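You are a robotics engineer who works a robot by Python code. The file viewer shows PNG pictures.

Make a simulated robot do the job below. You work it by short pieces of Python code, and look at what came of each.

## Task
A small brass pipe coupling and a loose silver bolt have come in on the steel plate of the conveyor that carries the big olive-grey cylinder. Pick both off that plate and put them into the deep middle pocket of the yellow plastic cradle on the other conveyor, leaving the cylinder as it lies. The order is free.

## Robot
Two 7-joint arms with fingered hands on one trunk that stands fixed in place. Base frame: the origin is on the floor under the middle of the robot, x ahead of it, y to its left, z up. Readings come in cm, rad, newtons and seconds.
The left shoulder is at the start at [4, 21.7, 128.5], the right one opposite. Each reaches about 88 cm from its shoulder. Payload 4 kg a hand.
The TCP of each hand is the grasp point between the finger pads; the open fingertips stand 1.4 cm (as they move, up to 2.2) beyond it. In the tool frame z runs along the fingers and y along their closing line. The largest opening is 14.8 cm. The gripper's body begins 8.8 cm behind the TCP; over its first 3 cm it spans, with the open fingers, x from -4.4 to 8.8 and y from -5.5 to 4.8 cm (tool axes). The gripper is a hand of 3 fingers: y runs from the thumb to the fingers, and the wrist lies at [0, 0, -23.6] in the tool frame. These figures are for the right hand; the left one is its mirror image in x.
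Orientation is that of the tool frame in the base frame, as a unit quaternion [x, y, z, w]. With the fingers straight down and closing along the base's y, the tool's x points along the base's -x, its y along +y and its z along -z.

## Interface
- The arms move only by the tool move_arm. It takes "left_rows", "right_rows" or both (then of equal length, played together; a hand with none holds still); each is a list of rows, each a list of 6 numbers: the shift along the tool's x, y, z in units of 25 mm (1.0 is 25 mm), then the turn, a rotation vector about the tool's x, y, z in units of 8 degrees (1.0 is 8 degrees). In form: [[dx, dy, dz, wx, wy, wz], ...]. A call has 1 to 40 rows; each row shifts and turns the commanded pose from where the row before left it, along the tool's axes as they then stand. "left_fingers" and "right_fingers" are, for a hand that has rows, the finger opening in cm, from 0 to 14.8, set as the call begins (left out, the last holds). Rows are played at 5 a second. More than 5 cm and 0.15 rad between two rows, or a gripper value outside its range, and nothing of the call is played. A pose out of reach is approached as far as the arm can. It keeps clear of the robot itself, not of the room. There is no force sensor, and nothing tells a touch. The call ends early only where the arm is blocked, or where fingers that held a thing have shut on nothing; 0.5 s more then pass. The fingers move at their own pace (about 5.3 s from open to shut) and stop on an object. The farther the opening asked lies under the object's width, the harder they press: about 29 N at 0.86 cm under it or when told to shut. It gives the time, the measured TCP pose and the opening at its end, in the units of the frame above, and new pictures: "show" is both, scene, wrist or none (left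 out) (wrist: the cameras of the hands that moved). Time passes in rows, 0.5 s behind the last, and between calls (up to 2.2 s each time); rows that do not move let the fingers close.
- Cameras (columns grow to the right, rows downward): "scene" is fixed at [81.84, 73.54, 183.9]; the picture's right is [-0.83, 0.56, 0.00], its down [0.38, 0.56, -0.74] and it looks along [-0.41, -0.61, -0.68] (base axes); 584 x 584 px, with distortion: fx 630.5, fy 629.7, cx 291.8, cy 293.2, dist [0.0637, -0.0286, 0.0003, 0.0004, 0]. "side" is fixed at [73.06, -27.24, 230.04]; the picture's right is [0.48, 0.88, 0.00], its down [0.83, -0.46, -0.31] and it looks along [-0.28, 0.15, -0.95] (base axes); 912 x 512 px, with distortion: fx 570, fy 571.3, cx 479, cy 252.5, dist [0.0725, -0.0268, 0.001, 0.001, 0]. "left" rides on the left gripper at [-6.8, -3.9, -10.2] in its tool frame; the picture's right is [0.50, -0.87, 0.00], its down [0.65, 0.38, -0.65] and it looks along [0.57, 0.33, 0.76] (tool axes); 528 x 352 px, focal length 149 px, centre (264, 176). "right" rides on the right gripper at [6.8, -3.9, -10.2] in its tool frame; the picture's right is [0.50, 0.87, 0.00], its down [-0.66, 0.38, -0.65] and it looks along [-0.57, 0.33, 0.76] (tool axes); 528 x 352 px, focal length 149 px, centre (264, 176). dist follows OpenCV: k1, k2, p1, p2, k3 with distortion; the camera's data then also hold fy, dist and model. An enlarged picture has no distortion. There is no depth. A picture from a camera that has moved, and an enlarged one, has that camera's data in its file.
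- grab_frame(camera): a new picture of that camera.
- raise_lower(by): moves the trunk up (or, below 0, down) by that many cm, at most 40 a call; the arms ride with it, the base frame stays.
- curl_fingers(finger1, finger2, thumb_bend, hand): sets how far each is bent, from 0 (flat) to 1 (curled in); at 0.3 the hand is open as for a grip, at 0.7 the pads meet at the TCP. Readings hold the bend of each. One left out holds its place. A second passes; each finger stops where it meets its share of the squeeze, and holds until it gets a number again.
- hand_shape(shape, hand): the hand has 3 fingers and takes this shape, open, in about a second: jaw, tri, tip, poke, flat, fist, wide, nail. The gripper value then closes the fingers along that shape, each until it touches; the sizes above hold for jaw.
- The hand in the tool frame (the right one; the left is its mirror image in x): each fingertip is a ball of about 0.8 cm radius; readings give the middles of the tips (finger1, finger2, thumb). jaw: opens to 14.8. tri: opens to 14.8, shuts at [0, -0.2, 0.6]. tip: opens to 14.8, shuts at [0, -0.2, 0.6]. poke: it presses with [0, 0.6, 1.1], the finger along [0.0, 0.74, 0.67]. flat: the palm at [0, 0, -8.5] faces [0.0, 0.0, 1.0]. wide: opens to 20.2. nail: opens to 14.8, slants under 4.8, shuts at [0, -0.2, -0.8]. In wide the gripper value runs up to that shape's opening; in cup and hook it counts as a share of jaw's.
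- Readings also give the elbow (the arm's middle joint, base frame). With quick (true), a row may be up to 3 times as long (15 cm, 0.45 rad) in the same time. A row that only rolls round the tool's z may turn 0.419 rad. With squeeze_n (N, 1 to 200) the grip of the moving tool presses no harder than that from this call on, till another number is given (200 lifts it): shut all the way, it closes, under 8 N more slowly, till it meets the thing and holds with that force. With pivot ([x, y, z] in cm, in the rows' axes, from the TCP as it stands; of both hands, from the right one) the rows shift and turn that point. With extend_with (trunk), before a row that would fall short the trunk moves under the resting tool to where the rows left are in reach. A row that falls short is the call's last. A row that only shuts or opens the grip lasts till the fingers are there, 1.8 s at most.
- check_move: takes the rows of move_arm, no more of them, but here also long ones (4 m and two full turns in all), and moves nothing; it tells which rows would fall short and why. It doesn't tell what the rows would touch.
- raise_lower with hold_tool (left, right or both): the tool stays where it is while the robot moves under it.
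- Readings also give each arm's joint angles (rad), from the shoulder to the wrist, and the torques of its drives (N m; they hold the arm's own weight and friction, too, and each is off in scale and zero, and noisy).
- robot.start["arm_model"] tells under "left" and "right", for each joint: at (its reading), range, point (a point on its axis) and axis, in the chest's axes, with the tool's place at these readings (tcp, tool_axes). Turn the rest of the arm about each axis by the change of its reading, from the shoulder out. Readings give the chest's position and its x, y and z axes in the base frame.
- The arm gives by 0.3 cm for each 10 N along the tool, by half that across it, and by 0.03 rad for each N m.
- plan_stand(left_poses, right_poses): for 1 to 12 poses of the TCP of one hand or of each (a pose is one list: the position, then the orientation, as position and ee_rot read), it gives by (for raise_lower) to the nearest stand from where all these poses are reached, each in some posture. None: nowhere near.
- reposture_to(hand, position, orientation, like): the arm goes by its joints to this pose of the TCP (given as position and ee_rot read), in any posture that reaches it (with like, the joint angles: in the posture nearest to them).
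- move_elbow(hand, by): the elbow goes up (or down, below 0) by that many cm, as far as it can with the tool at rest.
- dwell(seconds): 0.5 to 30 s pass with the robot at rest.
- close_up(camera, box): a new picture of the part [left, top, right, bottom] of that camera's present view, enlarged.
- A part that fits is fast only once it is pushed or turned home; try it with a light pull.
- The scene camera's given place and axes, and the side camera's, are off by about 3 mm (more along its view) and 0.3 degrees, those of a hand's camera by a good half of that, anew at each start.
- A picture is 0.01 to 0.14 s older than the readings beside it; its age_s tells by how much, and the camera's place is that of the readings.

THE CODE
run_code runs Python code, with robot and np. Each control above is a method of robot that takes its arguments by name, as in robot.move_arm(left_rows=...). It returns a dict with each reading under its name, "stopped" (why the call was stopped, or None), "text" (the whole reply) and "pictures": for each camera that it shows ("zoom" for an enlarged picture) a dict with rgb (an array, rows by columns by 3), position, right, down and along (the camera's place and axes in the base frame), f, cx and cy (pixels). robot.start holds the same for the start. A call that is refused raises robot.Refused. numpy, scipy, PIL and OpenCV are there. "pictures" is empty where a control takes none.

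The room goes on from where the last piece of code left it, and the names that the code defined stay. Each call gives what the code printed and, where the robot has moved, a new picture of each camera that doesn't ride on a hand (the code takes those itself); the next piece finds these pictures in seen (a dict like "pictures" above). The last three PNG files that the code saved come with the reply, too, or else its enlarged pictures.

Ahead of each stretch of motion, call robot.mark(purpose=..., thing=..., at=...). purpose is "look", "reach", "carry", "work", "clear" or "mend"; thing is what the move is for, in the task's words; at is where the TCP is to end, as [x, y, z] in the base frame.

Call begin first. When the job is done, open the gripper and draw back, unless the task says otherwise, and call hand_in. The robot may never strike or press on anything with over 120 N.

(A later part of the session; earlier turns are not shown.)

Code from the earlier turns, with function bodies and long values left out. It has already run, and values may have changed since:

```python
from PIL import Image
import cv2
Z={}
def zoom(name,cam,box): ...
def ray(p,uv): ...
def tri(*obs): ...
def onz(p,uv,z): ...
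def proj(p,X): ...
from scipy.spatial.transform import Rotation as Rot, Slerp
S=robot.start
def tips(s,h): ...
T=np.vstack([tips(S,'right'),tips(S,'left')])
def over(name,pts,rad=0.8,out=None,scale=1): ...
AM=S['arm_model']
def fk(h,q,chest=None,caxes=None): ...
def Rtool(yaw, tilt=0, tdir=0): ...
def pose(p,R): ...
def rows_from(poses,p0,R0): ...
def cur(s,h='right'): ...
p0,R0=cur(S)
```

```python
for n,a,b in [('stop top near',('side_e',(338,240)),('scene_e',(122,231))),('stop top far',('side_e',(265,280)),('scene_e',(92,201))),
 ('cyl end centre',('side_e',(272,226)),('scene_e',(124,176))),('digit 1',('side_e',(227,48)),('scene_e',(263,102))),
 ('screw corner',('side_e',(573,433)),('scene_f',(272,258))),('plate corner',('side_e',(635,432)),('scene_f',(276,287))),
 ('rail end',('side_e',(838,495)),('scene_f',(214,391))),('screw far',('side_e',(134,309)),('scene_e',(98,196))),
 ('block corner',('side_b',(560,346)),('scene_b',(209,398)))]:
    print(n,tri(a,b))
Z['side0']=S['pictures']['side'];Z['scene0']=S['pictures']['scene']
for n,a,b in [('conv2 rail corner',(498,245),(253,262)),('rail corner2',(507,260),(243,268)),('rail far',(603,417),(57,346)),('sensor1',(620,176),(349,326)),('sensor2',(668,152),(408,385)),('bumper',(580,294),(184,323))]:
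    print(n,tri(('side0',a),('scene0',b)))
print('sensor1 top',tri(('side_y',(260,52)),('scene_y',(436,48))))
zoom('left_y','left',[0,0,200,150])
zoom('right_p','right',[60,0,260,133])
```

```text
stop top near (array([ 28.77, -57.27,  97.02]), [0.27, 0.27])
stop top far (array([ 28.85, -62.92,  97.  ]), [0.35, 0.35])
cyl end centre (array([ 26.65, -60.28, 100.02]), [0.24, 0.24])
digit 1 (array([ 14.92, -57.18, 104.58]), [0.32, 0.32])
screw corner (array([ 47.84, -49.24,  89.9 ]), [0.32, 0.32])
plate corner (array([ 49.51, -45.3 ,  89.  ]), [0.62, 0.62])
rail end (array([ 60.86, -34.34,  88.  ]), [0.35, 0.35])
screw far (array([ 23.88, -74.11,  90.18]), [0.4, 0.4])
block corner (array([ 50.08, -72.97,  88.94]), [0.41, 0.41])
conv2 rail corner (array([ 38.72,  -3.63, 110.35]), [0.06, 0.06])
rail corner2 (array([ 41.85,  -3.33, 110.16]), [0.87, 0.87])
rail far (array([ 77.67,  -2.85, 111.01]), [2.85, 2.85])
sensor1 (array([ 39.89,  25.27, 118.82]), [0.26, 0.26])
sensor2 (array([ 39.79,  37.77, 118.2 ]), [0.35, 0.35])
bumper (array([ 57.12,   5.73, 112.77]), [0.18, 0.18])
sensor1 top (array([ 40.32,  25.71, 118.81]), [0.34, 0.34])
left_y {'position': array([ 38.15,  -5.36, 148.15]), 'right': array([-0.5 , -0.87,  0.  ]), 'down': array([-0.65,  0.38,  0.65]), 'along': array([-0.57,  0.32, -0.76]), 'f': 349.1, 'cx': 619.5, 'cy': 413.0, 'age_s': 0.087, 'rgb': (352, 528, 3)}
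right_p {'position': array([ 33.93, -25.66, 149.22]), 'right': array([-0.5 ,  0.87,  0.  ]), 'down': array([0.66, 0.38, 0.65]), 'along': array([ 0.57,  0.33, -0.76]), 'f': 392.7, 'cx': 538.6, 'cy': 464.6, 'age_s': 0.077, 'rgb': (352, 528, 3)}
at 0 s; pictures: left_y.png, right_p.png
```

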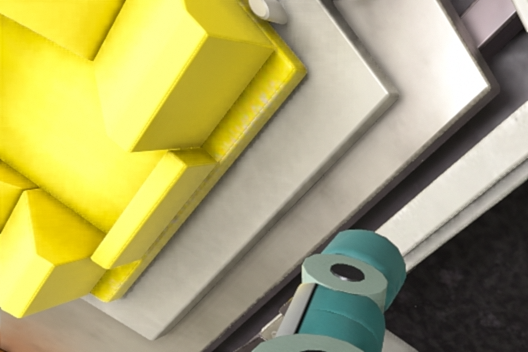

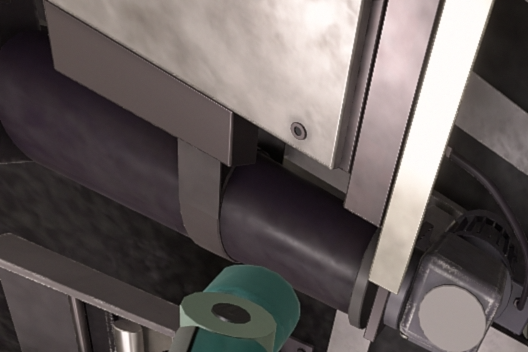

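```python
from scipy.optimize import least_squares, minimize
OBS={
'scrC':[('side_c',(333,47)),('scene_c',(536,211))],
'scrB':[('side_b',(471,291)),('scene_b',(261,317))],
'scrK':[('side_e',(573,433)),('scene_f',(272,258)),('right_p',(298,130))],
'barT':[('side_b',(322,440)),('scene_b',(124,200))],
'barB':[('side_b',(354,432)),('scene_b',(145,281))],
'hole':[('side_c',(548,268)),('scene_c',(270,356))],
'base':[('side_c',(228,205)),('scene_c',(344,127))],
'btip':[('side_b',(383,343)),('scene_b',(217,277))],
'bhead':[('side_b',(508,156)),('scene_b',(383,315))],
'V1i':[('side_y',(382,299)),('scene_y',(206,229)),('left_y',(93,62))],
'V1o':[('side_y',(245,375)),('scene_y',(125,117))],
'V2i':[('side_y',(558,204)),('scene_y',(342,409))],
'V2o':[('side_y',(664,144)),('scene_y',(440,545))],
'V1t':[('side_y',(358,216)),('scene_y',(274,149)),('left_y',(131,149))],
'pl1':[('side_y',(107,288)),('scene_y',(227,54)),('left_y',(394,95))],
'pl2':[('side_y',(602,22)),('left_y',(155,339))],
'spot':[('side_y',(465,177)),('scene_y',(368,327))],
}
def camkey(n):
    for k in ['scene','side','left','right']:
        if n.startswith(k):return k
def adj(p,e):
    q=dict(p);B=np.c_[p['right'],p['down'],p['along']];B2=B@Rot.from_rotvec(np.radians(e[3:])).as_matrix()
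    q['position']=np.array(p['position'])+B@e[:3];q['right'],q['down'],q['along']=B2.T;return q
CK=['scene','side','left','right']
# fingertip ball centres as seen
TIPOBS=[('scene_h',(68.8,218.5),1),('scene_h',(247,169.5),0),('scene_h',(335,315.5),3),('scene_h',(512,255),4),('side_hr',(143,366),2),('side_hr',(745,377),1),('side_hl',(156,337),5),('side_hl',(722,347),3)]
def BA():
    names=list(OBS);X0=np.concatenate([tri(*OBS[n])[0] for n in names])
    def res(v):
        E={k:v[6*i:6*i+6] for i,k in enumerate(CK)};r=[]
        for k in CK:r+=list(E[k]/(np.array([.3,.3,.5,.3,.3,.3])*(1 if k[0]=='s' else .6)))
        for j,n in enumerate(names):
            X=v[25+3*j:28+3*j]
            for c,uv in OBS[n]:
                p=adj(Z[c],E[camkey(c)]);d=(X-p['position'])@p['along'];r+=list((proj(p,X)-uv)*d/p['f']/0.08)
        for c,uv,i in TIPOBS:
            X=T[i]+[0,0,v[24]];p=adj(Z[c],E[camkey(c)]);d=(X-p['position'])@p['along'];r+=list((proj(p,X)-uv)*d/p['f']/0.15)
        r.append(v[24]/0.5)
        return np.array(r)
    o=least_squares(res,np.r_[np.zeros(25),X0],loss='soft_l1');v=o.x
    E={k:v[6*i:6*i+6] for i,k in enumerate(CK)};P={n:v[25+3*j:28+3*j] for j,n in enumerate(names)}
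    print(E,v[24],'rms',np.sqrt(np.mean(o.fun**2)));return E,P
E,P=BA()
for n in P:print(n,P[n])
def A(n):return adj(Z[n],E[camkey(n)])
LO,HI=np.array(AM['right']['range']).T
def ik(h,p,R,q0,chest=None,w=0.02):
    def res(q):
        a,B,_,_=fk(h,q,chest);return np.r_[a-p,30*Rot.from_matrix(B@R.T).as_rotvec(),w*(q-q0)]
    o=least_squares(res,np.clip(q0,LO+.03,HI-.03),bounds=(LO+.02,HI-.02));return o.x,np.linalg.norm(o.fun[:6])
```

```text
{'scene': array([-0.07, -0.01,  0.3 , -0.12, -0.16,  0.14]), 'side': array([ 0.02, -0.08, -0.05,  0.12,  0.01, -0.08]), 'left': array([ 0.06,  0.01,  0.  , -0.04,  0.1 , -0.05]), 'right': array([ 0.07, -0.02,  0.06,  0.  ,  0.06,  0.05])} 0.23596440369916433 rms 0.4560799001945511
scrC [ 23.98 -49.03  90.09]
scrB [ 48.01 -74.01  90.06]
scrK [ 47.98 -49.08  89.93]
barT [ 49.94 -77.99  92.33]
barB [ 49.82 -78.18  89.63]
hole [ 33.18 -46.06  90.97]
base [ 27.31 -53.24  91.62]
btip [ 48.22 -76.54  90.07]
bhead [ 45.33 -71.77  90.36]
V1i [ 59.04  25.81 112.71]
V1o [ 58.93  14.16 112.56]
V2i [ 58.94  41.23 112.44]
V2o [ 58.96  50.81 112.47]
V1t [ 53.57  25.73 116.95]
pl1 [ 48.15  10.07 109.2 ]
pl2 [ 48.07  54.95 109.32]
spot [ 53.93  37.07 111.31]
at 0 s; pictures: none, as the robot has not moved
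```

```python
zc=90.97
for n,uv in [('L top',(374,202)),('L bot',(362,300)),('L nut in top',(428,207)),('L nut in bot',(417,307)),('R top',(552,218)),('R bot',(541,318)),('R nut in top',(498,213)),('R nut in bot',(487,313)),('hole',(548,268))]:
    print(n,onz(A('side_c'),uv,zc))
for n,uv,z in [('tip l',(368,336),90.05),('tip r',(398,353),90.05),('neck l',(476,175),90.35),('neck r',(506,192),90.35),('head l',(479,138),90.4),('head r',(540,171),90.4),('scr l',(441,291),90.05),('scr r',(502,291),90.05),('bar b1',(354,432),89.55),('bar b2',(190,0),89.55),('bar t2',(153,0),92.4)]:
    print(n,onz(A('side_b'),uv,z))
q0=np.array(S['right_joint angles'])
# least lean at the pocket
for tgt in [[58.5,31,113],[58,30,113],[59,33,113]]:
  for cz in [128.5,122,133]:
    best=None
    for seed in [[1.6,-.3,-1.5,.8,0,1,0],[1.6,-.3,1.5,.8,0,1,0],[1.8,-.3,-2,.8,-1,1,0]]:
        ch=[.44,-.03,cz]
        o=minimize(lambda q:fk('right',q,ch)[1][2,2],seed,bounds=list(zip(LO+.03,HI-.03)),constraints=[{'type':'eq','fun':lambda q:(fk('right',q,ch)[0]-tgt)/20}],method='SLSQP')
        if o.success and (best is None or o.fun<best.fun-1e-4):best=o
    a,B,PP,_=fk('right',best.x,ch);print(tgt,cz,'tilt',np.degrees(np.arccos(-B[2,2])).round(1),'dir',np.degrees(np.arctan2(B[1,2],B[0,2])).round(),best.x,'elbow',PP[3],'wrist',PP[5])
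```

```text
L top [ 29.06 -49.66  90.97]
L bot [ 31.5  -51.08  90.97]
L nut in top [ 29.93 -48.36  90.97]
L nut in bot [ 32.43 -49.79  90.97]
R top [ 31.93 -45.37  90.97]
R bot [ 34.41 -46.82  90.97]
R nut in top [ 31.05 -46.67  90.97]
R nut in bot [ 33.54 -48.11  90.97]
hole [ 33.19 -46.06  90.97]
tip l [ 47.78 -76.83  90.05]
tip r [ 48.56 -76.28  90.05]
neck l [ 45.38 -72.7   90.35]
neck r [ 46.17 -72.16  90.35]
head l [ 44.54 -72.27  90.4 ]
head r [ 46.12 -71.14  90.4 ]
scr l [ 47.64 -74.71  90.05]
scr r [ 48.42 -73.28  90.05]
bar b1 [ 49.78 -78.2   89.55]
bar b2 [ 37.22 -78.12  89.55]
bar t2 [ 37.47 -77.96  92.4 ]
[58.5, 31, 113] 128.5 tilt 38.0 dir 59.0 [ 1.63 -0.37 -1.57  0.77 -1.89  1.1  -0.01] elbow [ 36.84  -5.49 130.66] wrist [ 51.09  18.53 131.56]
[58.5, 31, 113] 122 tilt 39.3 dir 59.0 [ 1.76 -0.37 -1.57  0.75 -1.79  1.14 -0.01] elbow [ 36.29  -5.49 128.41] wrist [ 50.74  18.26 131.23]
[58.5, 31, 113] 133 tilt 37.9 dir 59.0 [ 1.54 -0.37 -1.57  0.77 -1.97  1.05 -0.01] elbow [ 36.89  -5.49 132.05] wrist [ 51.12  18.55 131.59]
[58, 30, 113] 128.5 tilt 34.7 dir 59.0 [ 1.65 -0.37 -1.57  0.77 -1.89  1.18 -0.01] elbow [ 36.8   -5.49 131.22] wrist [ 51.11  18.48 132.36]
[58, 30, 113] 122 tilt 36.1 dir 58.0 [ 1.78 -0.37 -1.57  0.75 -1.79  1.22 -0.01] elbow [ 36.18  -5.49 128.94] wrist [ 50.72  18.17 132.03]
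[58, 30, 113] 133 tilt 34.5 dir 59.0 [ 1.56 -0.37 -1.57  0.77 -1.97  1.13 -1.24] elbow [ 36.9   -5.49 132.61] wrist [ 51.18  18.52 132.41]
[59, 33, 113] 128.5 tilt 44.3 dir 60.0 [ 1.6  -0.37 -1.57  0.79 -1.9   0.95 -0.01] elbow [ 36.89  -5.49 129.49] wrist [ 50.8   18.74 129.87]
[59, 33, 113] 122 tilt 45.3 dir 60.0 [ 1.73 -0.37 -1.57  0.77 -1.79  0.99 -0.01] elbow [ 36.49  -5.49 127.32] wrist [ 50.54  18.55 129.58]
[59, 33, 113] 133 tilt 44.4 dir 60.0 [ 1.5  -0.37 -1.57  0.78 -1.98  0.9  -0.01] elbow [ 36.83  -5.49 130.79] wrist [ 50.76  18.71 129.82]
at 0 s; pictures: none, as the robot has not moved
```

```python
pl,Rl=cur(S,'left')
u=T[4]-pl;u[2]=0;u/=np.linalg.norm(u);n=np.array([u[1],-u[0],0]);
if n@(Z['scene_h']['position']-pl)<0:n=-n
for nm,uv,off in [('base',(912,252),0),('j2',(989,373),1.0),('j3',(1018,461),.9),('tip',(1024,510),0),('tipend',(1026,534),0),('palm edge',(935,210),0),('palm top',(882,62),0)]:
    o,d=ray(A('scene_h'),np.array(uv)/2-.25);X=o+d*((pl+off*n-o)@n)/(d@n);print(nm,round((X-pl)@u,2),round(pl[2]-X[2],2))
for nm,uv in [('cam out',(453,165)),('cam top',(495,124)),('cam bot',(515,222)),('cam in',(546,195)),('stalk',(640,172))]:
    o,d=ray(A('scene_h'),np.array(uv)/2-.25);X=o+d*((pl-o)@n)/(d@n);print(nm,round((X-pl)@u,2),round(pl[2]-X[2],2))
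def lines(name,segs,out,scale=1,p=None):
    p=p or A(name);im=p['rgb'].copy()
    if scale!=1: im=cv2.resize(im,None,fx=scale,fy=scale,interpolation=cv2.INTER_CUBIC)
    for s in segs:
        uv=np.array([(proj(p,X)+.5)*scale-.5 for X in s]);cv2.polylines(im,[(uv*16).astype(np.int32)],False,(255,0,0),1,cv2.LINE_AA,4)
    Image.fromarray(im).save(out+'.png')
XC=58.97;FL=111.3
def vprof(y):return [(XC-5.6,y,FL),(XC-5.6,y,116.95),(XC-4.7,y,116.95),(XC,y,112.6),(XC+4.7,y,116.95),(XC+5.6,y,116.95),(XC+5.6,y,FL),(XC-5.6,y,FL)]
def rect(x0,x1,y0,y1,z):return [(x0,y0,z),(x1,y0,z),(x1,y1,z),(x0,y1,z),(x0,y0,z)]
CR=[vprof(y) for y in (14.15,25.78,41.22,50.8)]+[rect(XC-6.6,XC-5.4,25.78,41.22,114.3),rect(XC+5.4,XC+6.6,25.78,41.22,114.3),rect(XC-5.4,XC+5.4,25.78,41.22,FL)]
lines('scene_y',CR,'a',2);lines('side_y',CR,'b');lines('left_y',CR,'c',2)
print(onz('side0',(655,135),0))
```

```text
base 4.15 -8.8
j2 6.69 -5.12
j3 7.84 -1.95
tip 8.28 0.29
tipend 8.4 1.19
palm edge 4.84 -10.13
palm top 3.04 -14.73
cam out -10.31 -11.98
cam top -8.92 -13.19
cam bot -8.5 -10.14
cam in -7.47 -10.96
stalk -4.5 -11.6
[ -4.54 105.87   0.  ]
at 0 s; pictures: a.png, b.png, c.png
```

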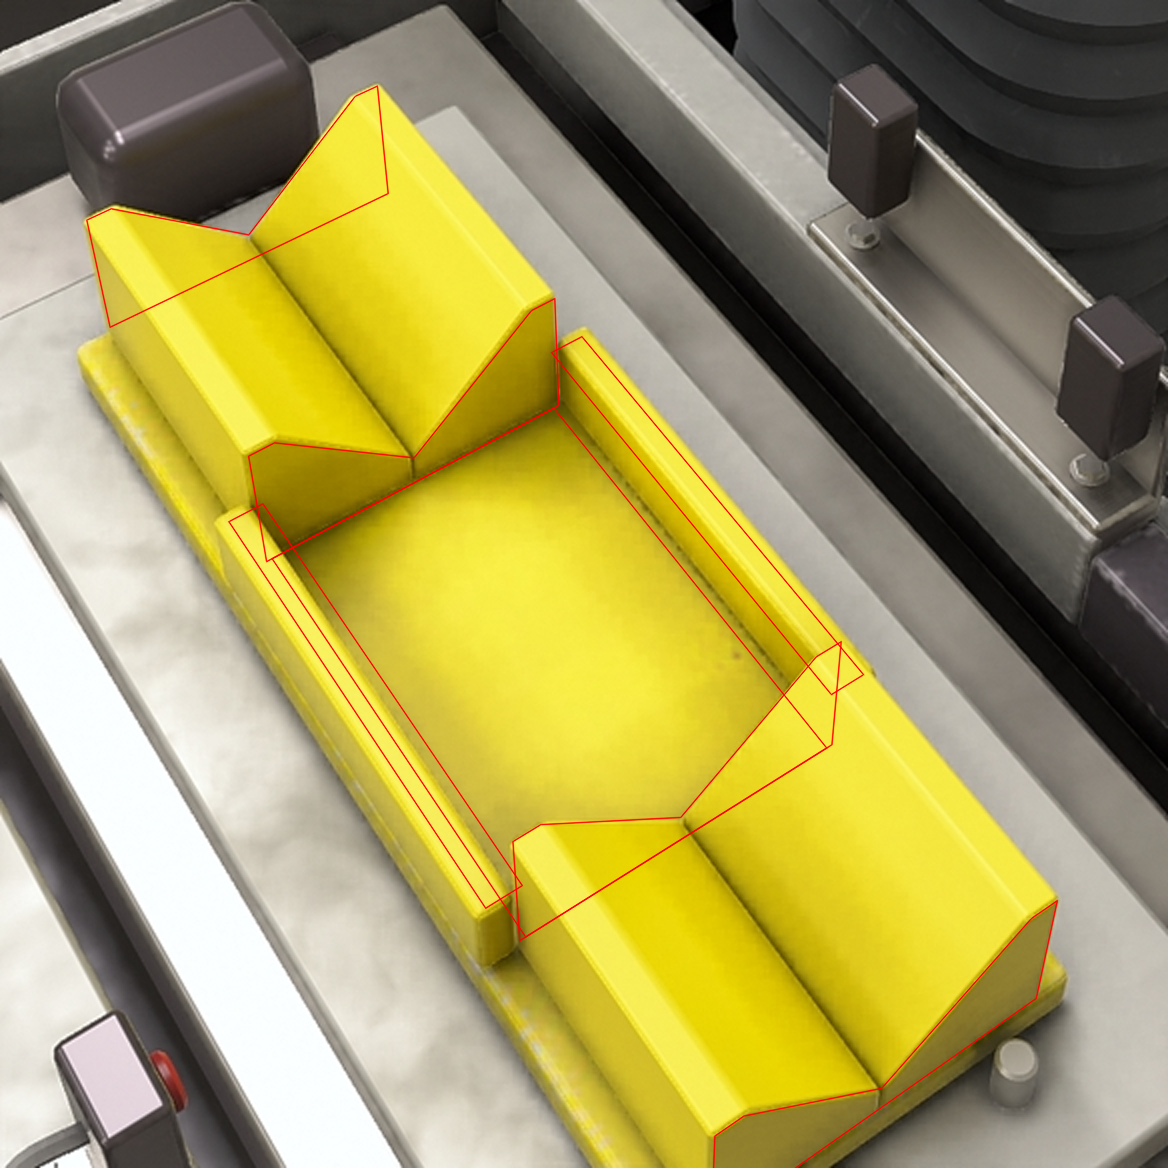

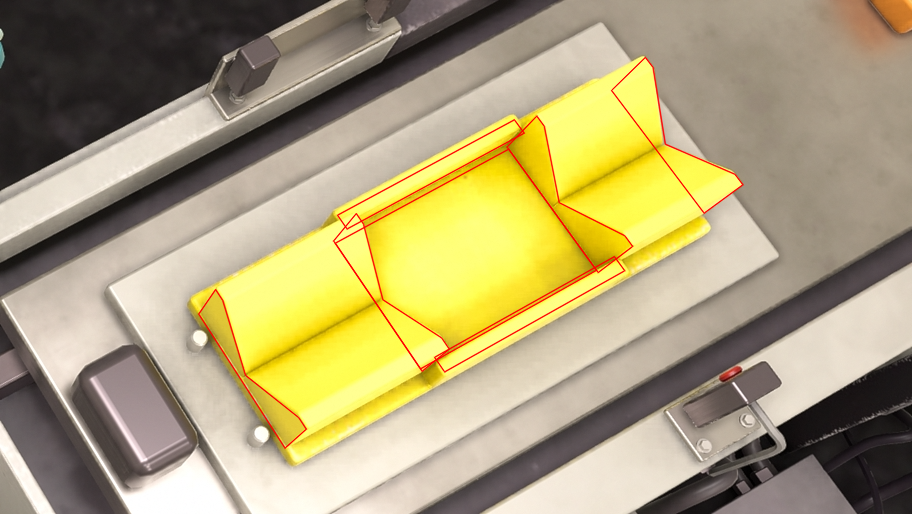

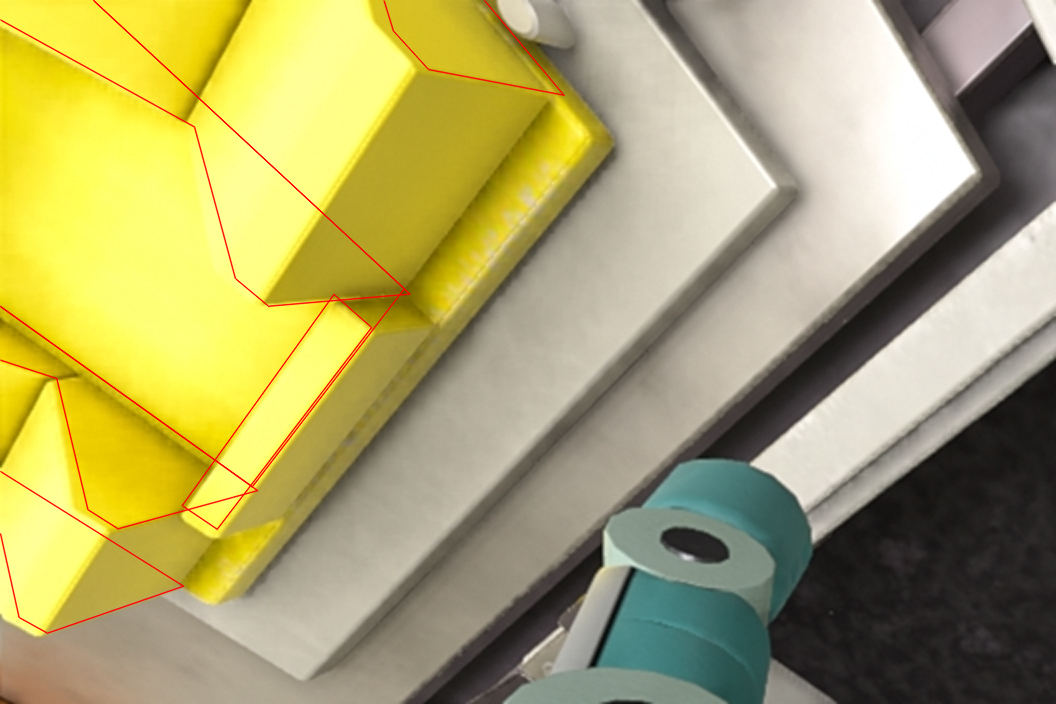

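```python
FL=111.6;PL=89.55
def fing(t):
    a=np.radians([35-30*t,20-45*t,9-54*t]);L=np.array([5.4,3.4,2.6])
    return np.c_[3.6+np.r_[0,np.cumsum(L*np.sin(a))],-9.62+np.r_[0,np.cumsum(L*np.cos(a))]]
_t=np.linspace(0,1,41);_r=np.array([fing(t)[-1,0] for t in _t])
DIRS=np.array([[.866,.5],[-.866,.5],[0,-1]])
def handpts(r):
    out=[];lab=[]
    J=fing(np.interp(r,_r[::-1],_t[::-1]))
    for k,d in enumerate(DIRS):
        for i,(ra,rb) in enumerate([(1.15,1.15),(1.15,1.0),(1.0,.8)]):
            for s in np.linspace(0,1,5):
                q=J[i]*(1-s)+J[i+1]*s;out.append([*(d*q[0]),q[1],ra*(1-s)+rb*s]);lab.append('f%d_%d'%(k,i))
    for z,rr in [(-8.5,4.8),(-10,4.9),(-11.8,4.8),(-13.6,4.6),(-16,3.6),(-19,4.6),(-22,5.5),(-25,5.5)]:
        for a in np.radians(np.arange(0,360,15)):out.append([rr*np.cos(a),rr*np.sin(a),z,0]);lab.append('body%g'%z)
    for rr,z,rad in [(8.8,-11.5,1.9),(7,-11.6,.7),(5.7,-11.6,.7)]:out.append([.866*rr,-.5*rr,z,rad]);lab.append('cam')
    return np.array(out),np.array(lab)
def sbox(X,lo,hi):
    d=np.maximum(np.array(lo)-X,X-np.array(hi));return np.linalg.norm(np.maximum(d,0),axis=1)+np.minimum(d.max(1),0)
def sd_cradle(X):
    v=(X[:,2]-112.6-np.abs(X[:,0]-XC)*.926)*.734
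    D=[np.maximum(sbox(X,(XC-5.6,a,100),(XC+5.6,b,117)),v) for a,b in [(14.1,25.8),(41.2,50.8)]]
    D+=[sbox(X,(XC-7,25.7,100),(XC-5.55,41.3,114.3)),sbox(X,(XC+5.55,25.7,100),(XC+7,41.3,114.3)),sbox(X,(38.5,23.5,100),(41.8,40,119.2)),sbox(X,(38,-4.5,0),(82,120,110.6)),sbox(X,(53,3,100),(64,11,113.5))]
    return np.min(D,0)
def clear(p,R,r,sd=sd_cradle):
    H,lab=handpts(r);X=p+H[:,:3]@R.T;d=sd(X)-H[:,3];i=d.argmin();lo=X[:,2]-H[:,3]
    return round(d[i],2),lab[i],round(lo.min(),2),lab[lo.argmin()]
ang=np.radians(np.arange(0,360,30))
COUP=np.array([[x,-.72+1.42*np.cos(a),1.0+1.42*np.sin(a)] for x in (-2.6,2.6) for a in ang])
BOLT=np.array([[rr*np.cos(a),y,z+rr*np.sin(a)] for y,z,rr in [(-.64,.9,.95),(0,1.0,.95),(5,1.85,.5)] for a in ang])
BCOM=np.array([0,1.65,1.28]);CCOM=np.array([0,-.72,1.0])
def place(OBJ,COM,rs,seed,ch,extra=None,marg=1.2):
    H=np.vstack([handpts(r)[0] for r in rs])
    def cons(q):
        p,R,_,_=fk('right',q,ch);X=p+H[:,:3]@R.T;O=p+OBJ@R.T
        c=[(sd_cradle(X)-H[:,3]-marg),X[:,2]-H[:,3]-FL-.3,O[:,2]-FL-.15,O[:,1]-27.3,39.7-O[:,1],4.6-np.abs(O[:,0]-XC)]
        if extra:c.append(np.atleast_1d(extra(p+R@COM)))
        return np.concatenate(c)/10
    def cost(q):
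        p,R,_,_=fk('right',q,ch);return ((p+R@COM)[2]-FL+1.0*R[2,2])/10
    o=minimize(cost,seed,bounds=list(zip(LO+.06,HI-.06)),constraints=[{'type':'ineq','fun':cons}],method='SLSQP',options={'maxiter':150})
    p,R,_,_=fk('right',o.x,ch);tilt=np.degrees(np.arccos(-R[2,2]));td=np.degrees(np.arctan2(R[1,2],R[0,2]));y=(Rtool(0,tilt,td).T@R)[:,1];yaw=np.degrees(np.arctan2(y[0],y[1]))
    print(o.success,'p',p,'yaw %.0f tilt %.0f dir %.0f'%(yaw%360,tilt,td),'com',p+R@COM,'q',o.x,clear(p,R,rs[-1]));return p,R,o.x
ch=[.44,-.03,121.5]
for q7 in [2.6,1.6,.6,-.4]:
    place(COUP,CCOM,[2.9,3.7],[1.75,-.33,-1.57,.85,-1.8,1.0,q7],ch)
for q7 in [2.6,1.6,.6,-.4]:
    place(BOLT,BCOM,[1.5,2.4],[1.75,-.33,-1.57,.85,-1.8,1.0,q7],ch)
```

```text
True p [ 56.8   36.26 116.65] yaw 85 tilt 56 dir 59 com [ 57.31  36.5  115.56] q [ 1.76 -0.34 -1.57  0.96 -1.96  0.81  2.91] (np.float64(1.2), np.str_('f0_2'), np.float64(112.38), np.str_('f2_2'))
True p [ 56.17  36.09 116.76] yaw 209 tilt 54 dir 65 com [ 57.04  36.95 116.64] q [ 1.77 -0.34 -1.57  0.9  -1.74  0.82  0.59] (np.float64(1.2), np.str_('f0_0'), np.float64(112.47), np.str_('f0_2'))
True p [ 56.17  36.09 116.76] yaw 209 tilt 54 dir 65 com [ 57.04  36.95 116.64] q [ 1.77 -0.34 -1.57  0.9  -1.74  0.82  0.59] (np.float64(1.2), np.str_('f1_2'), np.float64(112.47), np.str_('f0_2'))
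True p [ 56.77  31.11 117.73] yaw 236 tilt 53 dir 73 com [ 57.33  32.2  117.68] q [ 2.15 -0.34 -2.35  1.   -2.8  -0.52  2.68] (np.float64(1.2), np.str_('f0_1'), np.float64(113.98), np.str_('f0_2'))
True p [ 56.32  34.78 117.42] yaw 75 tilt 50 dir 62 com [ 56.93  36.73 117.83] q [ 1.82 -0.34 -1.57  0.9  -1.75  0.92  2.9 ] (np.float64(1.2), np.str_('f2_1'), np.float64(114.09), np.str_('f2_2'))
False p [ 36.72  -8.27 166.21] yaw 242 tilt 55 dir -30 com [ 36.83 -10.24 165.53] q [ 2.91 -0.34 -2.51  0.09 -2.8  -2.8  -2.94] (np.float64(52.75), np.str_('f1_2'), np.float64(163.1), np.str_('f1_2'))
True p [ 57.31  35.74 116.76] yaw 211 tilt 55 dir 60 com [ 56.74  36.31 114.83] q [ 1.77 -0.34 -1.57  0.93 -1.89  0.83  0.64] (np.float64(1.2), np.str_('f0_0'), np.float64(113.64), np.str_('f0_2'))
True p [ 58.83  32.28 116.55] yaw 216 tilt 47 dir 66 com [ 58.05  32.58 114.64] q [ 1.81 -0.34 -1.6   0.73 -1.54  0.99  0.16] (np.float64(1.2), np.str_('f0_1'), np.float64(113.46), np.str_('f0_2'))
at 0 s; pictures: none, as the robot has not moved
```

```python
from scipy.optimize import differential_evolution
import time
def reach_margin(p,R,cz,q2=-0.385):
    # how far inside the reach of the wrist, with joint 2 near its end
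    W=p-23.6*R[:,2]-np.array([3.96,-21.55,cz+.1]);a=-q2+0.082
    e=np.array([36.65*np.cos(a),36.65*np.sin(a)]);w=np.array([np.hypot(W[0],W[2]),W[1]])
    return 27.94-np.linalg.norm(w-e) if np.arctan2(w[1],w[0])>a else 64.5-np.linalg.norm(w)
def gplace(OBJ,COM,rs,yawb,cz=121.5,marg=.8,extra=None,seed=0):
    H=np.vstack([handpts(r)[0] for r in rs])
    def f(v):
        p=v[:3];R=Rtool(*v[3:]);X=p+H[:,:3]@R.T;O=p+OBJ@R.T
        c=[(sd_cradle(X)-H[:,3]-marg).min(),(X[:,2]-H[:,3]-FL-.2).min(),(O[:,2]-FL-.1).min(),sd_cradle(O).min()-.7,4.8-np.abs(O[:,0]-XC).max(),O[:,1].min()-26.8,reach_margin(p,R,cz)]
        if extra:c.append(extra(p+R@COM))
        return (p+R@COM)[2]-FL+.01*v[4]-10*np.minimum(c,0).sum()
    o=differential_evolution(f,[(54,64),(27,40),(112,119),yawb,(25,70),(35,100)],seed=seed,maxiter=120,popsize=12,tol=1e-3,polish=False)
    v=o.x;p=v[:3];R=Rtool(*v[3:]);print(v,'com',p+R@COM,'low',(p+OBJ@R.T)[:,2].min().round(2),*clear(p,R,rs[-1]),'reach',reach_margin(p,R,cz).round(2));return v
t=time.time()
for yb in [(60,110),(110,200),(200,240),(240,280)]:gplace(COUP,CCOM,[2.9,3.6],yb)
for yb in [(60,110),(110,200),(200,240),(240,280)]:gplace(BOLT,BCOM,[1.5,2.3],yb)
print(time.time()-t)
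```

```text
[ 59.99  35.98 115.52  95.37  57.01  52.44] com [ 60.72  36.12 114.53] low 111.91 0.8 body-10 111.8 f2_2 reach 0.0
[ 58.92  33.14 116.18 110.11  46.27  64.  ] com [ 59.55  33.25 115.13] low 112.57 0.81 f2_1 112.68 f2_2 reach 0.04
[ 59.12  33.24 115.55 217.11  46.19  57.31] com [ 59.97  34.11 115.34] low 113.36 0.8 f1_1 111.85 f0_2 reach 0.0
[ 60.23  33.41 116.05 276.66  49.    53.28] com [ 60.49  34.58 115.79] low 113.25 0.8 f1_0 111.8 f1_2 reach 0.02
[ 59.03  32.65 115.14 102.5   44.59  55.35] com [ 59.    34.74 115.02] low 113.37 0.8 f2_1 112.45 f2_2 reach 0.05
[ 58.64  36.97 115.35 183.53  56.64  61.97] com [ 57.68  38.15 113.92] low 111.7 0.86 body-10 111.8 f0_1 reach 0.01
[ 60.57  33.94 115.7  200.39  54.22  72.39] com [ 59.47  34.76 114.13] low 111.7 0.88 cam 112.31 f0_1 reach 0.01
[ 60.2   33.21 115.95 276.3   49.49  48.65] com [ 61.28  32.59 114.27] low 111.77 0.83 body-8.5 112.72 f1_2 reach 0.08
38.60284900665283
at 0 s; pictures: none, as the robot has not moved
```

```python
from scipy.interpolate import BSpline
def path(ctrl,rots,vmax=3.8,wmax=7.0,ease=(.18,.22),n=None):
    # smooth curve on control points; rots: [(share of the way, R)]
    C=np.array(ctrl,float);k=min(3,len(C)-1);kn=np.r_[np.zeros(k),np.linspace(0,1,len(C)-k+1),np.ones(k)]
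    X=BSpline(kn,C,k)(np.linspace(0,1,600));s=np.r_[0,np.cumsum(np.linalg.norm(np.diff(X,axis=0),axis=1))]
    sl=Slerp([a for a,_ in rots],Rot.from_matrix(np.array([b for _,b in rots])));f=np.clip(s/s[-1],0,1);RR=sl(f)
    dw=np.degrees((RR[:-1].inv()*RR[1:]).magnitude());c=np.r_[0,np.cumsum(((np.diff(s)/vmax)**6+(dw/wmax)**6)**(1/6))]
    tt=np.linspace(0,1,400);v=np.minimum(1,np.minimum((tt+.03)/(ease[0]+.03),(1.03-tt)/(ease[1]+.03)));cv=np.r_[0,np.cumsum((v[1:]+v[:-1])/2)]/399
    n=n or int(np.ceil(c[-1]/cv[-1]));cs=np.interp(np.arange(1,n+1)/n,tt,cv/cv[-1])*c[-1]
    return [(np.array([np.interp(x,c,X[:,i]) for i in range(3)]),sl(float(np.interp(x,c,f))).as_matrix()) for x in cs]
CC=np.array([31.73,-48.22,90.97]);Rc=Rtool(146);pc=CC+0.9*Rc[:,1]+[0,0,1.1]
pL=np.array([28,23,140.])
Rp=Rtool(97,55,54);pp=np.array([59.8,35.3,115.8])
Rb=Rtool(-60,9,-51);pb=np.array([45.7,-72.3,91.4])
seq=[(pc+[0,0,8],Rc),(pc,Rc),(pc+[3,2,20],Rc),([46,-28,124],Rtool(130,8,40)),([56,-5,127],Rtool(115,25,45)),([60,18,126],Rtool(103,45,52)),([60,32,121],Rp),(pp,Rp),([60,30,123],Rp),([60,10,127],Rtool(75,35,40)),([58,-20,126],Rtool(30,15,0)),([52,-50,117],Rtool(-20,9,-30)),(pb-Rb[:,2]*8,Rb),(pb,Rb)]
r=robot.check_move(right_rows=rows_from(seq,p0,R0),left_rows=rows_from([(pL,Rl)]*len(seq),pl,Rl));print(r['text']);print(r.keys())
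q=q0.copy()
for p,R in seq:
    q,e=ik('right',np.array(p,float),R,q);print(np.array(p),q,round(e,2),fk('right',q)[2][3])
```

```text
right hand would fall short: row 13, 14 (row 13: joint 5, 7 at its end (1 is at the shoulder); short by 4.6 cm and 0.122 rad; another posture of the arm reaches the last pose; with extend_with the robot looks for a place from which the rows are in reach)
left fingertips at the last pose, as now bent (base frame): [[35.0, 27.3, 139.5], [20.8, 27.2, 139.5], [27.9, 15.0, 139.6]]
right fingertips at the last pose, as now bent (base frame): [[53.7, -72.3, 91.8], [41.4, -79.4, 91.5], [41.5, -65.3, 89.7]]
dict_keys(['stopped', 'text', 'right hand would fall short', 'left fingertips at the last pose, as now bent (base frame)', 'right fingertips at the last pose, as now bent (base frame)', 'pictures'])
[ 30.98 -47.72 100.07] [ 2.08  1.62 -2.23  2.1  -2.21  1.75  0.55] 0.0 [  5.32 -58.15 127.22]
[ 30.98 -47.72  92.07] [ 1.89  1.53 -2.36  2.03 -2.16  1.35  0.75] 0.0 [  7.95 -57.97 127.65]
[ 33.98 -45.72 112.07] [ 2.33  1.49 -2.13  2.05 -2.16  2.12  0.42] 0.0 [  9.15 -57.73 131.26]
[ 46 -28 124] [ 2.15  0.94 -1.77  1.83 -1.85  1.97  1.11] 0.0 [ 24.21 -49.37 141.19]
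[ 56  -5 127] [ 1.94  0.47 -1.5   1.57 -1.89  1.67  1.78] 0.0 [ 35.5  -35.41 141.07]
[ 60  18 126] [ 1.73  0.04 -1.34  1.32 -2.15  1.31  2.32] 0.0 [ 40.   -20.2  135.13]
[ 60  32 121] [ 1.56 -0.27 -1.32  1.04 -2.36  1.04  2.56] 0.0 [ 38.4   -9.02 129.07]
[ 59.8  35.3 115.8] [ 1.48 -0.37 -1.35  0.9  -2.39  0.94  2.56] 0.0 [ 36.82  -5.5  126.08]
[ 60  30 123] [ 1.6  -0.21 -1.31  1.12 -2.34  1.08  2.57] 0.0 [ 39.05 -11.08 130.24]
[ 60  10 127] [ 1.83  0.13 -1.38  1.36 -2.16  1.57  2.64] 0.0 [ 39.22 -23.37 138.41]
[ 58 -20 126] [ 1.98  0.59 -1.59  1.47 -2.13  2.02  2.83] 0.0 [ 33.31 -39.46 141.28]
[ 52 -50 117] [ 1.73  1.11 -1.43  1.39 -2.44  2.19  2.98] 0.0 [ 22.54 -52.95 132.05]
[ 44.91 -71.33  99.3 ] [ 0.97  1.08 -0.45  0.73 -2.84  1.94  2.98] 1.26 [ 20.65 -53.13 120.37]
[ 45.7 -72.3  91.4] [ 0.98  0.94 -0.38  0.41 -2.84  1.63  2.98] 0.57 [ 24.22 -50.35 118.41]
at 0 s; pictures: scene, side
```

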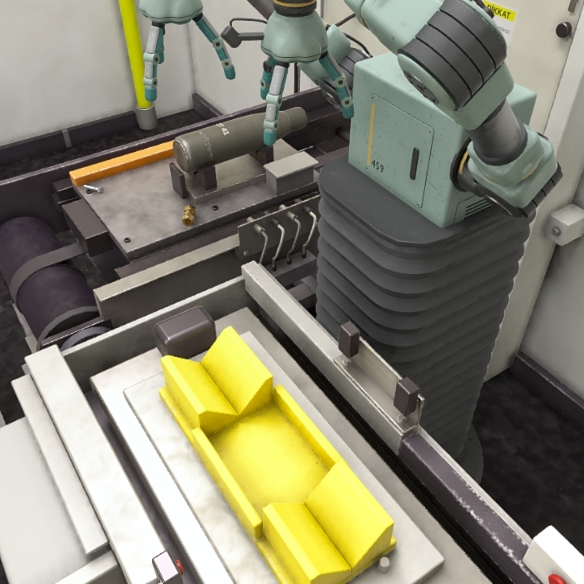

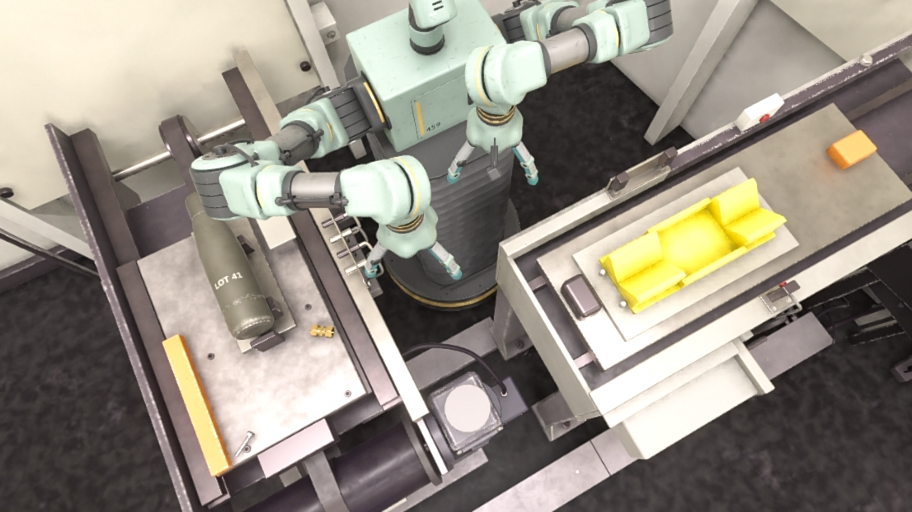

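```python
CMD={'right':cur(S),'left':cur(S,'left')}
def report(r,h='right'):
    print('stopped',r['stopped'],'t',r['time_s'])
    for k in ['position','ee_rot','finger_gap','bend','fingertips','joint angles','joint torques','elbow']:print(' ',k,r[h+'_'+k])
    print('  chest',r['chest position'],'tips',tips(r,h).round(2).tolist())
def go(poses,left=None,check=True,**kw):
    global last
    a={'right_rows':rows_from(poses,*CMD['right'])}
    if left:a['left_rows']=rows_from(left,*CMD['left'])
    if check:
        c=robot.check_move(**a)
        if 'short' in c['text']:print(c['text']);return None
    r=robot.move_arm(**a,**kw);last=r
    CMD['right']=poses[-1]
    if left:CMD['left']=left[-1]
    report(r);p,R=cur(r);print('  err',p-poses[-1][0],np.degrees(Rot.from_matrix(R@poses[-1][1].T).as_rotvec()))
    return r
pre=pc+[0,0,6.5]
PR=path([p0,[39,-36,130],pre+[0.5,0,13],pre],[(0,R0),(.85,Rc),(1,Rc)])
PLf=path([pl,pL],[(0,Rl),(1,Rl)],n=len(PR));print(len(PR))
robot.mark(purpose='reach',thing='brass pipe coupling',at=[float(x) for x in pc])
r=go(PR,PLf,right_fingers=6.4,show='wrist')
print(r['text'])
Z['right1']=r['pictures']['right'];Image.fromarray(Z['right1']['rgb']).resize((1056,704),Image.LANCZOS).save('right1.png')
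zoom('right1z','right',[184,80,344,187])
```

```text
17
stopped None t 5.0
  position [30.74, -47.52, 98.64]
  ee_rot [-0.471, 0.882, 0.002, 0.001]
  finger_gap 6.34
  bend [0.53, 0.53, 0.53]
  fingertips [[3.4, 1.96, 0.61], [-3.41, 1.98, 0.65], [0.02, -4.02, 0.56]]
  joint angles [2.059, 1.632, -2.255, 2.117, -2.215, 1.698, 0.581]
  joint torques [4.2, -8.71, 7.27, 0.31, -0.06, -0.05, -0.2]
  elbow [4.98, -58.28, 126.97]
  chest [0.22, -0.14, 128.51] tips [[27.22, -49.25, 98.02], [30.99, -43.58, 98.01], [34.07, -49.77, 98.07]]
  err [-0.24  0.2   0.07] [0.26 0.01 0.21]
time_s: 5.0
left_position: [27.8, 23.34, 140.27]
left_ee_rot: [-0.001, 1.0, 0.0, -0.001]
left_finger_gap: 14.79
left_shape: jaw
left_bend: [0.3, 0.3, 0.3]
left_fingertips: [[-7.01, 4.13, 0.59], [7.12, 4.14, 0.56], [0.03, -8.17, 0.57]]
left_joint angles: [2.611, 0.833, -1.653, 1.925, -1.63, 2.508, -1.314]
left_joint torques: [8.93, -4.92, 4.57, -5.52, 0.04, -0.06, 0.06]
left_elbow: [17.62, 46.44, 151.7]
right_position: [30.74, -47.52, 98.64]
right_ee_rot: [-0.471, 0.882, 0.002, 0.001]
right_finger_gap: 6.34
right_shape: jaw
right_bend: [0.53, 0.53, 0.53]
right_fingertips: [[3.4, 1.96, 0.61], [-3.41, 1.98, 0.65], [0.02, -4.02, 0.56]]
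right_joint angles: [2.059, 1.632, -2.255, 2.117, -2.215, 1.698, 0.581]
right_joint torques: [4.2, -8.71, 7.27, 0.31, -0.06, -0.05, -0.2]
right_elbow: [4.98, -58.28, 126.97]
left joints allow a turn about the tool's z of: [1.571, -4.363]
right joints allow a turn about the tool's z of: [2.443, -3.491]
trunk travel left (down, up): [-45.5, 5.1]
chest position: [0.22, -0.14, 128.51]
chest axes: [[1.0, 0.0, -0.0024], [0.0, 1.0, 0.0009], [0.0024, -0.0009, 1.0]]
right1z {'position': array([ 30.14, -55.45, 108.93]), 'right': array([-1.  ,  0.07, -0.  ]), 'down': array([0.05, 0.75, 0.66]), 'along': array([ 0.05,  0.66, -0.75]), 'f': 489.4, 'cx': 264.0, 'cy': 315.8, 'age_s': 0.079, 'rgb': (352, 528, 3)}
at 5 s; pictures: scene, side, right1.png, right1z.png
```

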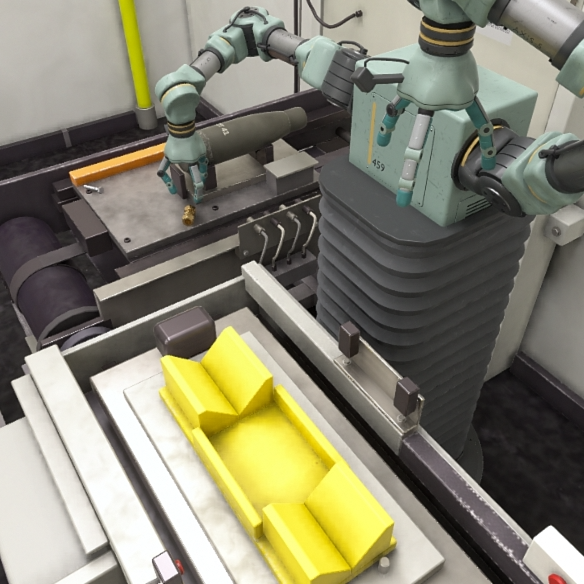

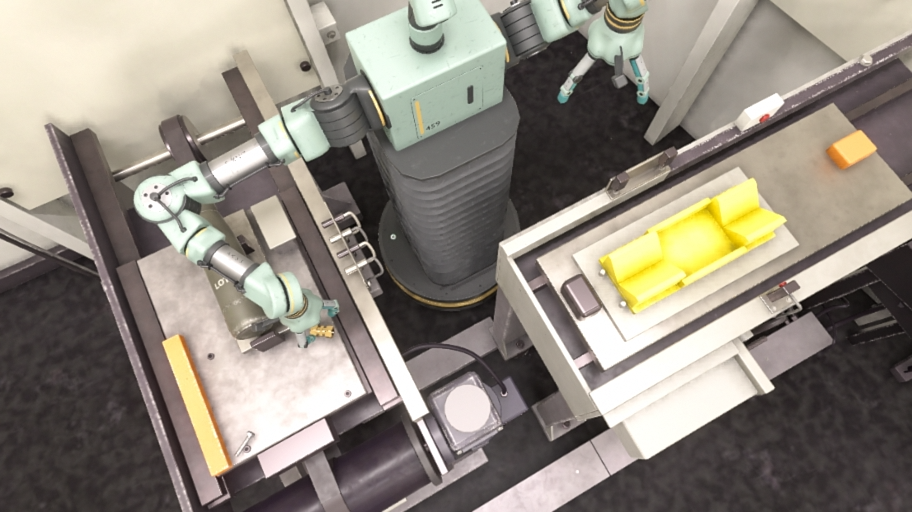

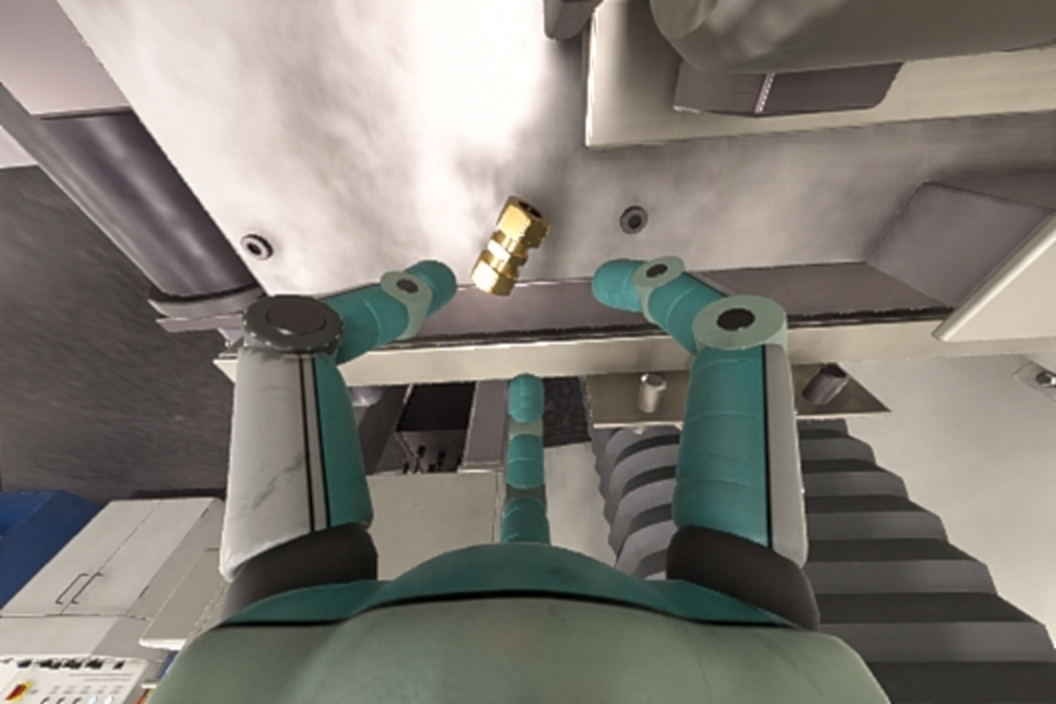

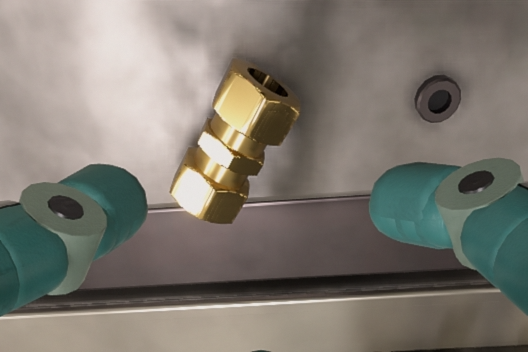

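```python
zoom('right1c','right',[224,90,328,159])
print(Z['right1z']['position'])
for n,c,uv,z in [('scrC','right1z',(438,98),90.09),('hole2','right1z',(268,81),90.97),('scrK','right1',(127.5,122.5),89.95),('base','right1',(294,71.5),91.62)]:
    print(n,onz(A(c),uv,z),onz(Z[c],uv,z),P.get(n))
ax=np.array([np.cos(np.radians(56)),np.sin(np.radians(56)),0]);print('hole2 expected',CC-2.6*ax)
def ring(c,a,r,n=24):
    a=np.array(a,float)/np.linalg.norm(a);u=np.cross(a,[0,0,1.]) if abs(a[2])<.9 else np.array([1.,0,0]);u/=np.linalg.norm(u);v=np.cross(u,a)
    return [np.array(c)+r*(np.cos(t)*u+np.sin(t)*v) for t in np.linspace(0,2*np.pi,n+1)]
def ball(c,p,r=.8):
    a=np.array(c)-p['position'];a/=np.linalg.norm(a);u=np.cross(a,p['right']);u/=np.linalg.norm(u);v=np.cross(a,u)
    return [np.array(c)+r*(np.cos(t)*u+np.sin(t)*v) for t in np.linspace(0,2*np.pi,25)]
CM=[ring(CC+s*ax,ax,1.43) for s in(-2.6,2.6)]+[ring(CC-2.6*ax,ax,.8)]
lines('right1c',CM+[ring(P['scrC'],[0,0,1],.8)]+[ball(t,Z['right1c']) for t in tips(r,'right')],'a',2)
zoom('scene_1','scene',[145,140,235,230]);lines('scene_1',CM+[ball(t,Z['scene_1']) for t in tips(r,'right')],'b',2)
zoom('side_1','side',[240,290,360,358]);lines('side_1',CM+[ball(t,Z['side_1']) for t in tips(r,'right')],'c')
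```

```text
right1c {'position': array([ 30.14, -55.45, 108.93]), 'right': array([-1.  ,  0.07, -0.  ]), 'down': array([0.05, 0.75, 0.66]), 'along': array([ 0.05,  0.66, -0.75]), 'f': 755.2, 'cx': 203.1, 'cy': 437.5, 'age_s': 0.079, 'rgb': (352, 528, 3)}
[ 30.14 -55.45 108.93]
scrC [ 24.09 -49.21  90.09] [ 24.17 -49.23  90.09] [ 23.98 -49.03  90.09]
hole2 [ 30.26 -50.47  90.97] [ 30.36 -50.49  90.97] None
scrK [ 48.04 -49.27  89.95] [ 48.22 -49.28  89.95] [ 47.98 -49.08  89.93]
base [ 27.33 -53.41  91.62] [ 27.41 -53.43  91.62] [ 27.31 -53.24  91.62]
hole2 expected [ 30.28 -50.38  90.97]
scene_1 {'position': array([ 81.84,  73.54, 183.9 ]), 'right': array([-0.83,  0.56,  0.  ]), 'down': array([ 0.38,  0.56, -0.74]), 'along': array([-0.41, -0.61, -0.68]), 'f': 4102.7, 'cx': 951.7, 'cy': 994.3, 'age_s': 0.082, 'rgb': (584, 584, 3)}
side_1 {'position': array([ 73.06, -27.24, 230.04]), 'right': array([0.48, 0.88, 0.  ]), 'down': array([ 0.83, -0.46, -0.31]), 'along': array([-0.28,  0.15, -0.95]), 'f': 4323.5, 'cx': 1801.7, 'cy': -280.0, 'age_s': 0.078, 'rgb': (514, 912, 3)}
at 5 s; pictures: b.png, side_1.png, c.png
```

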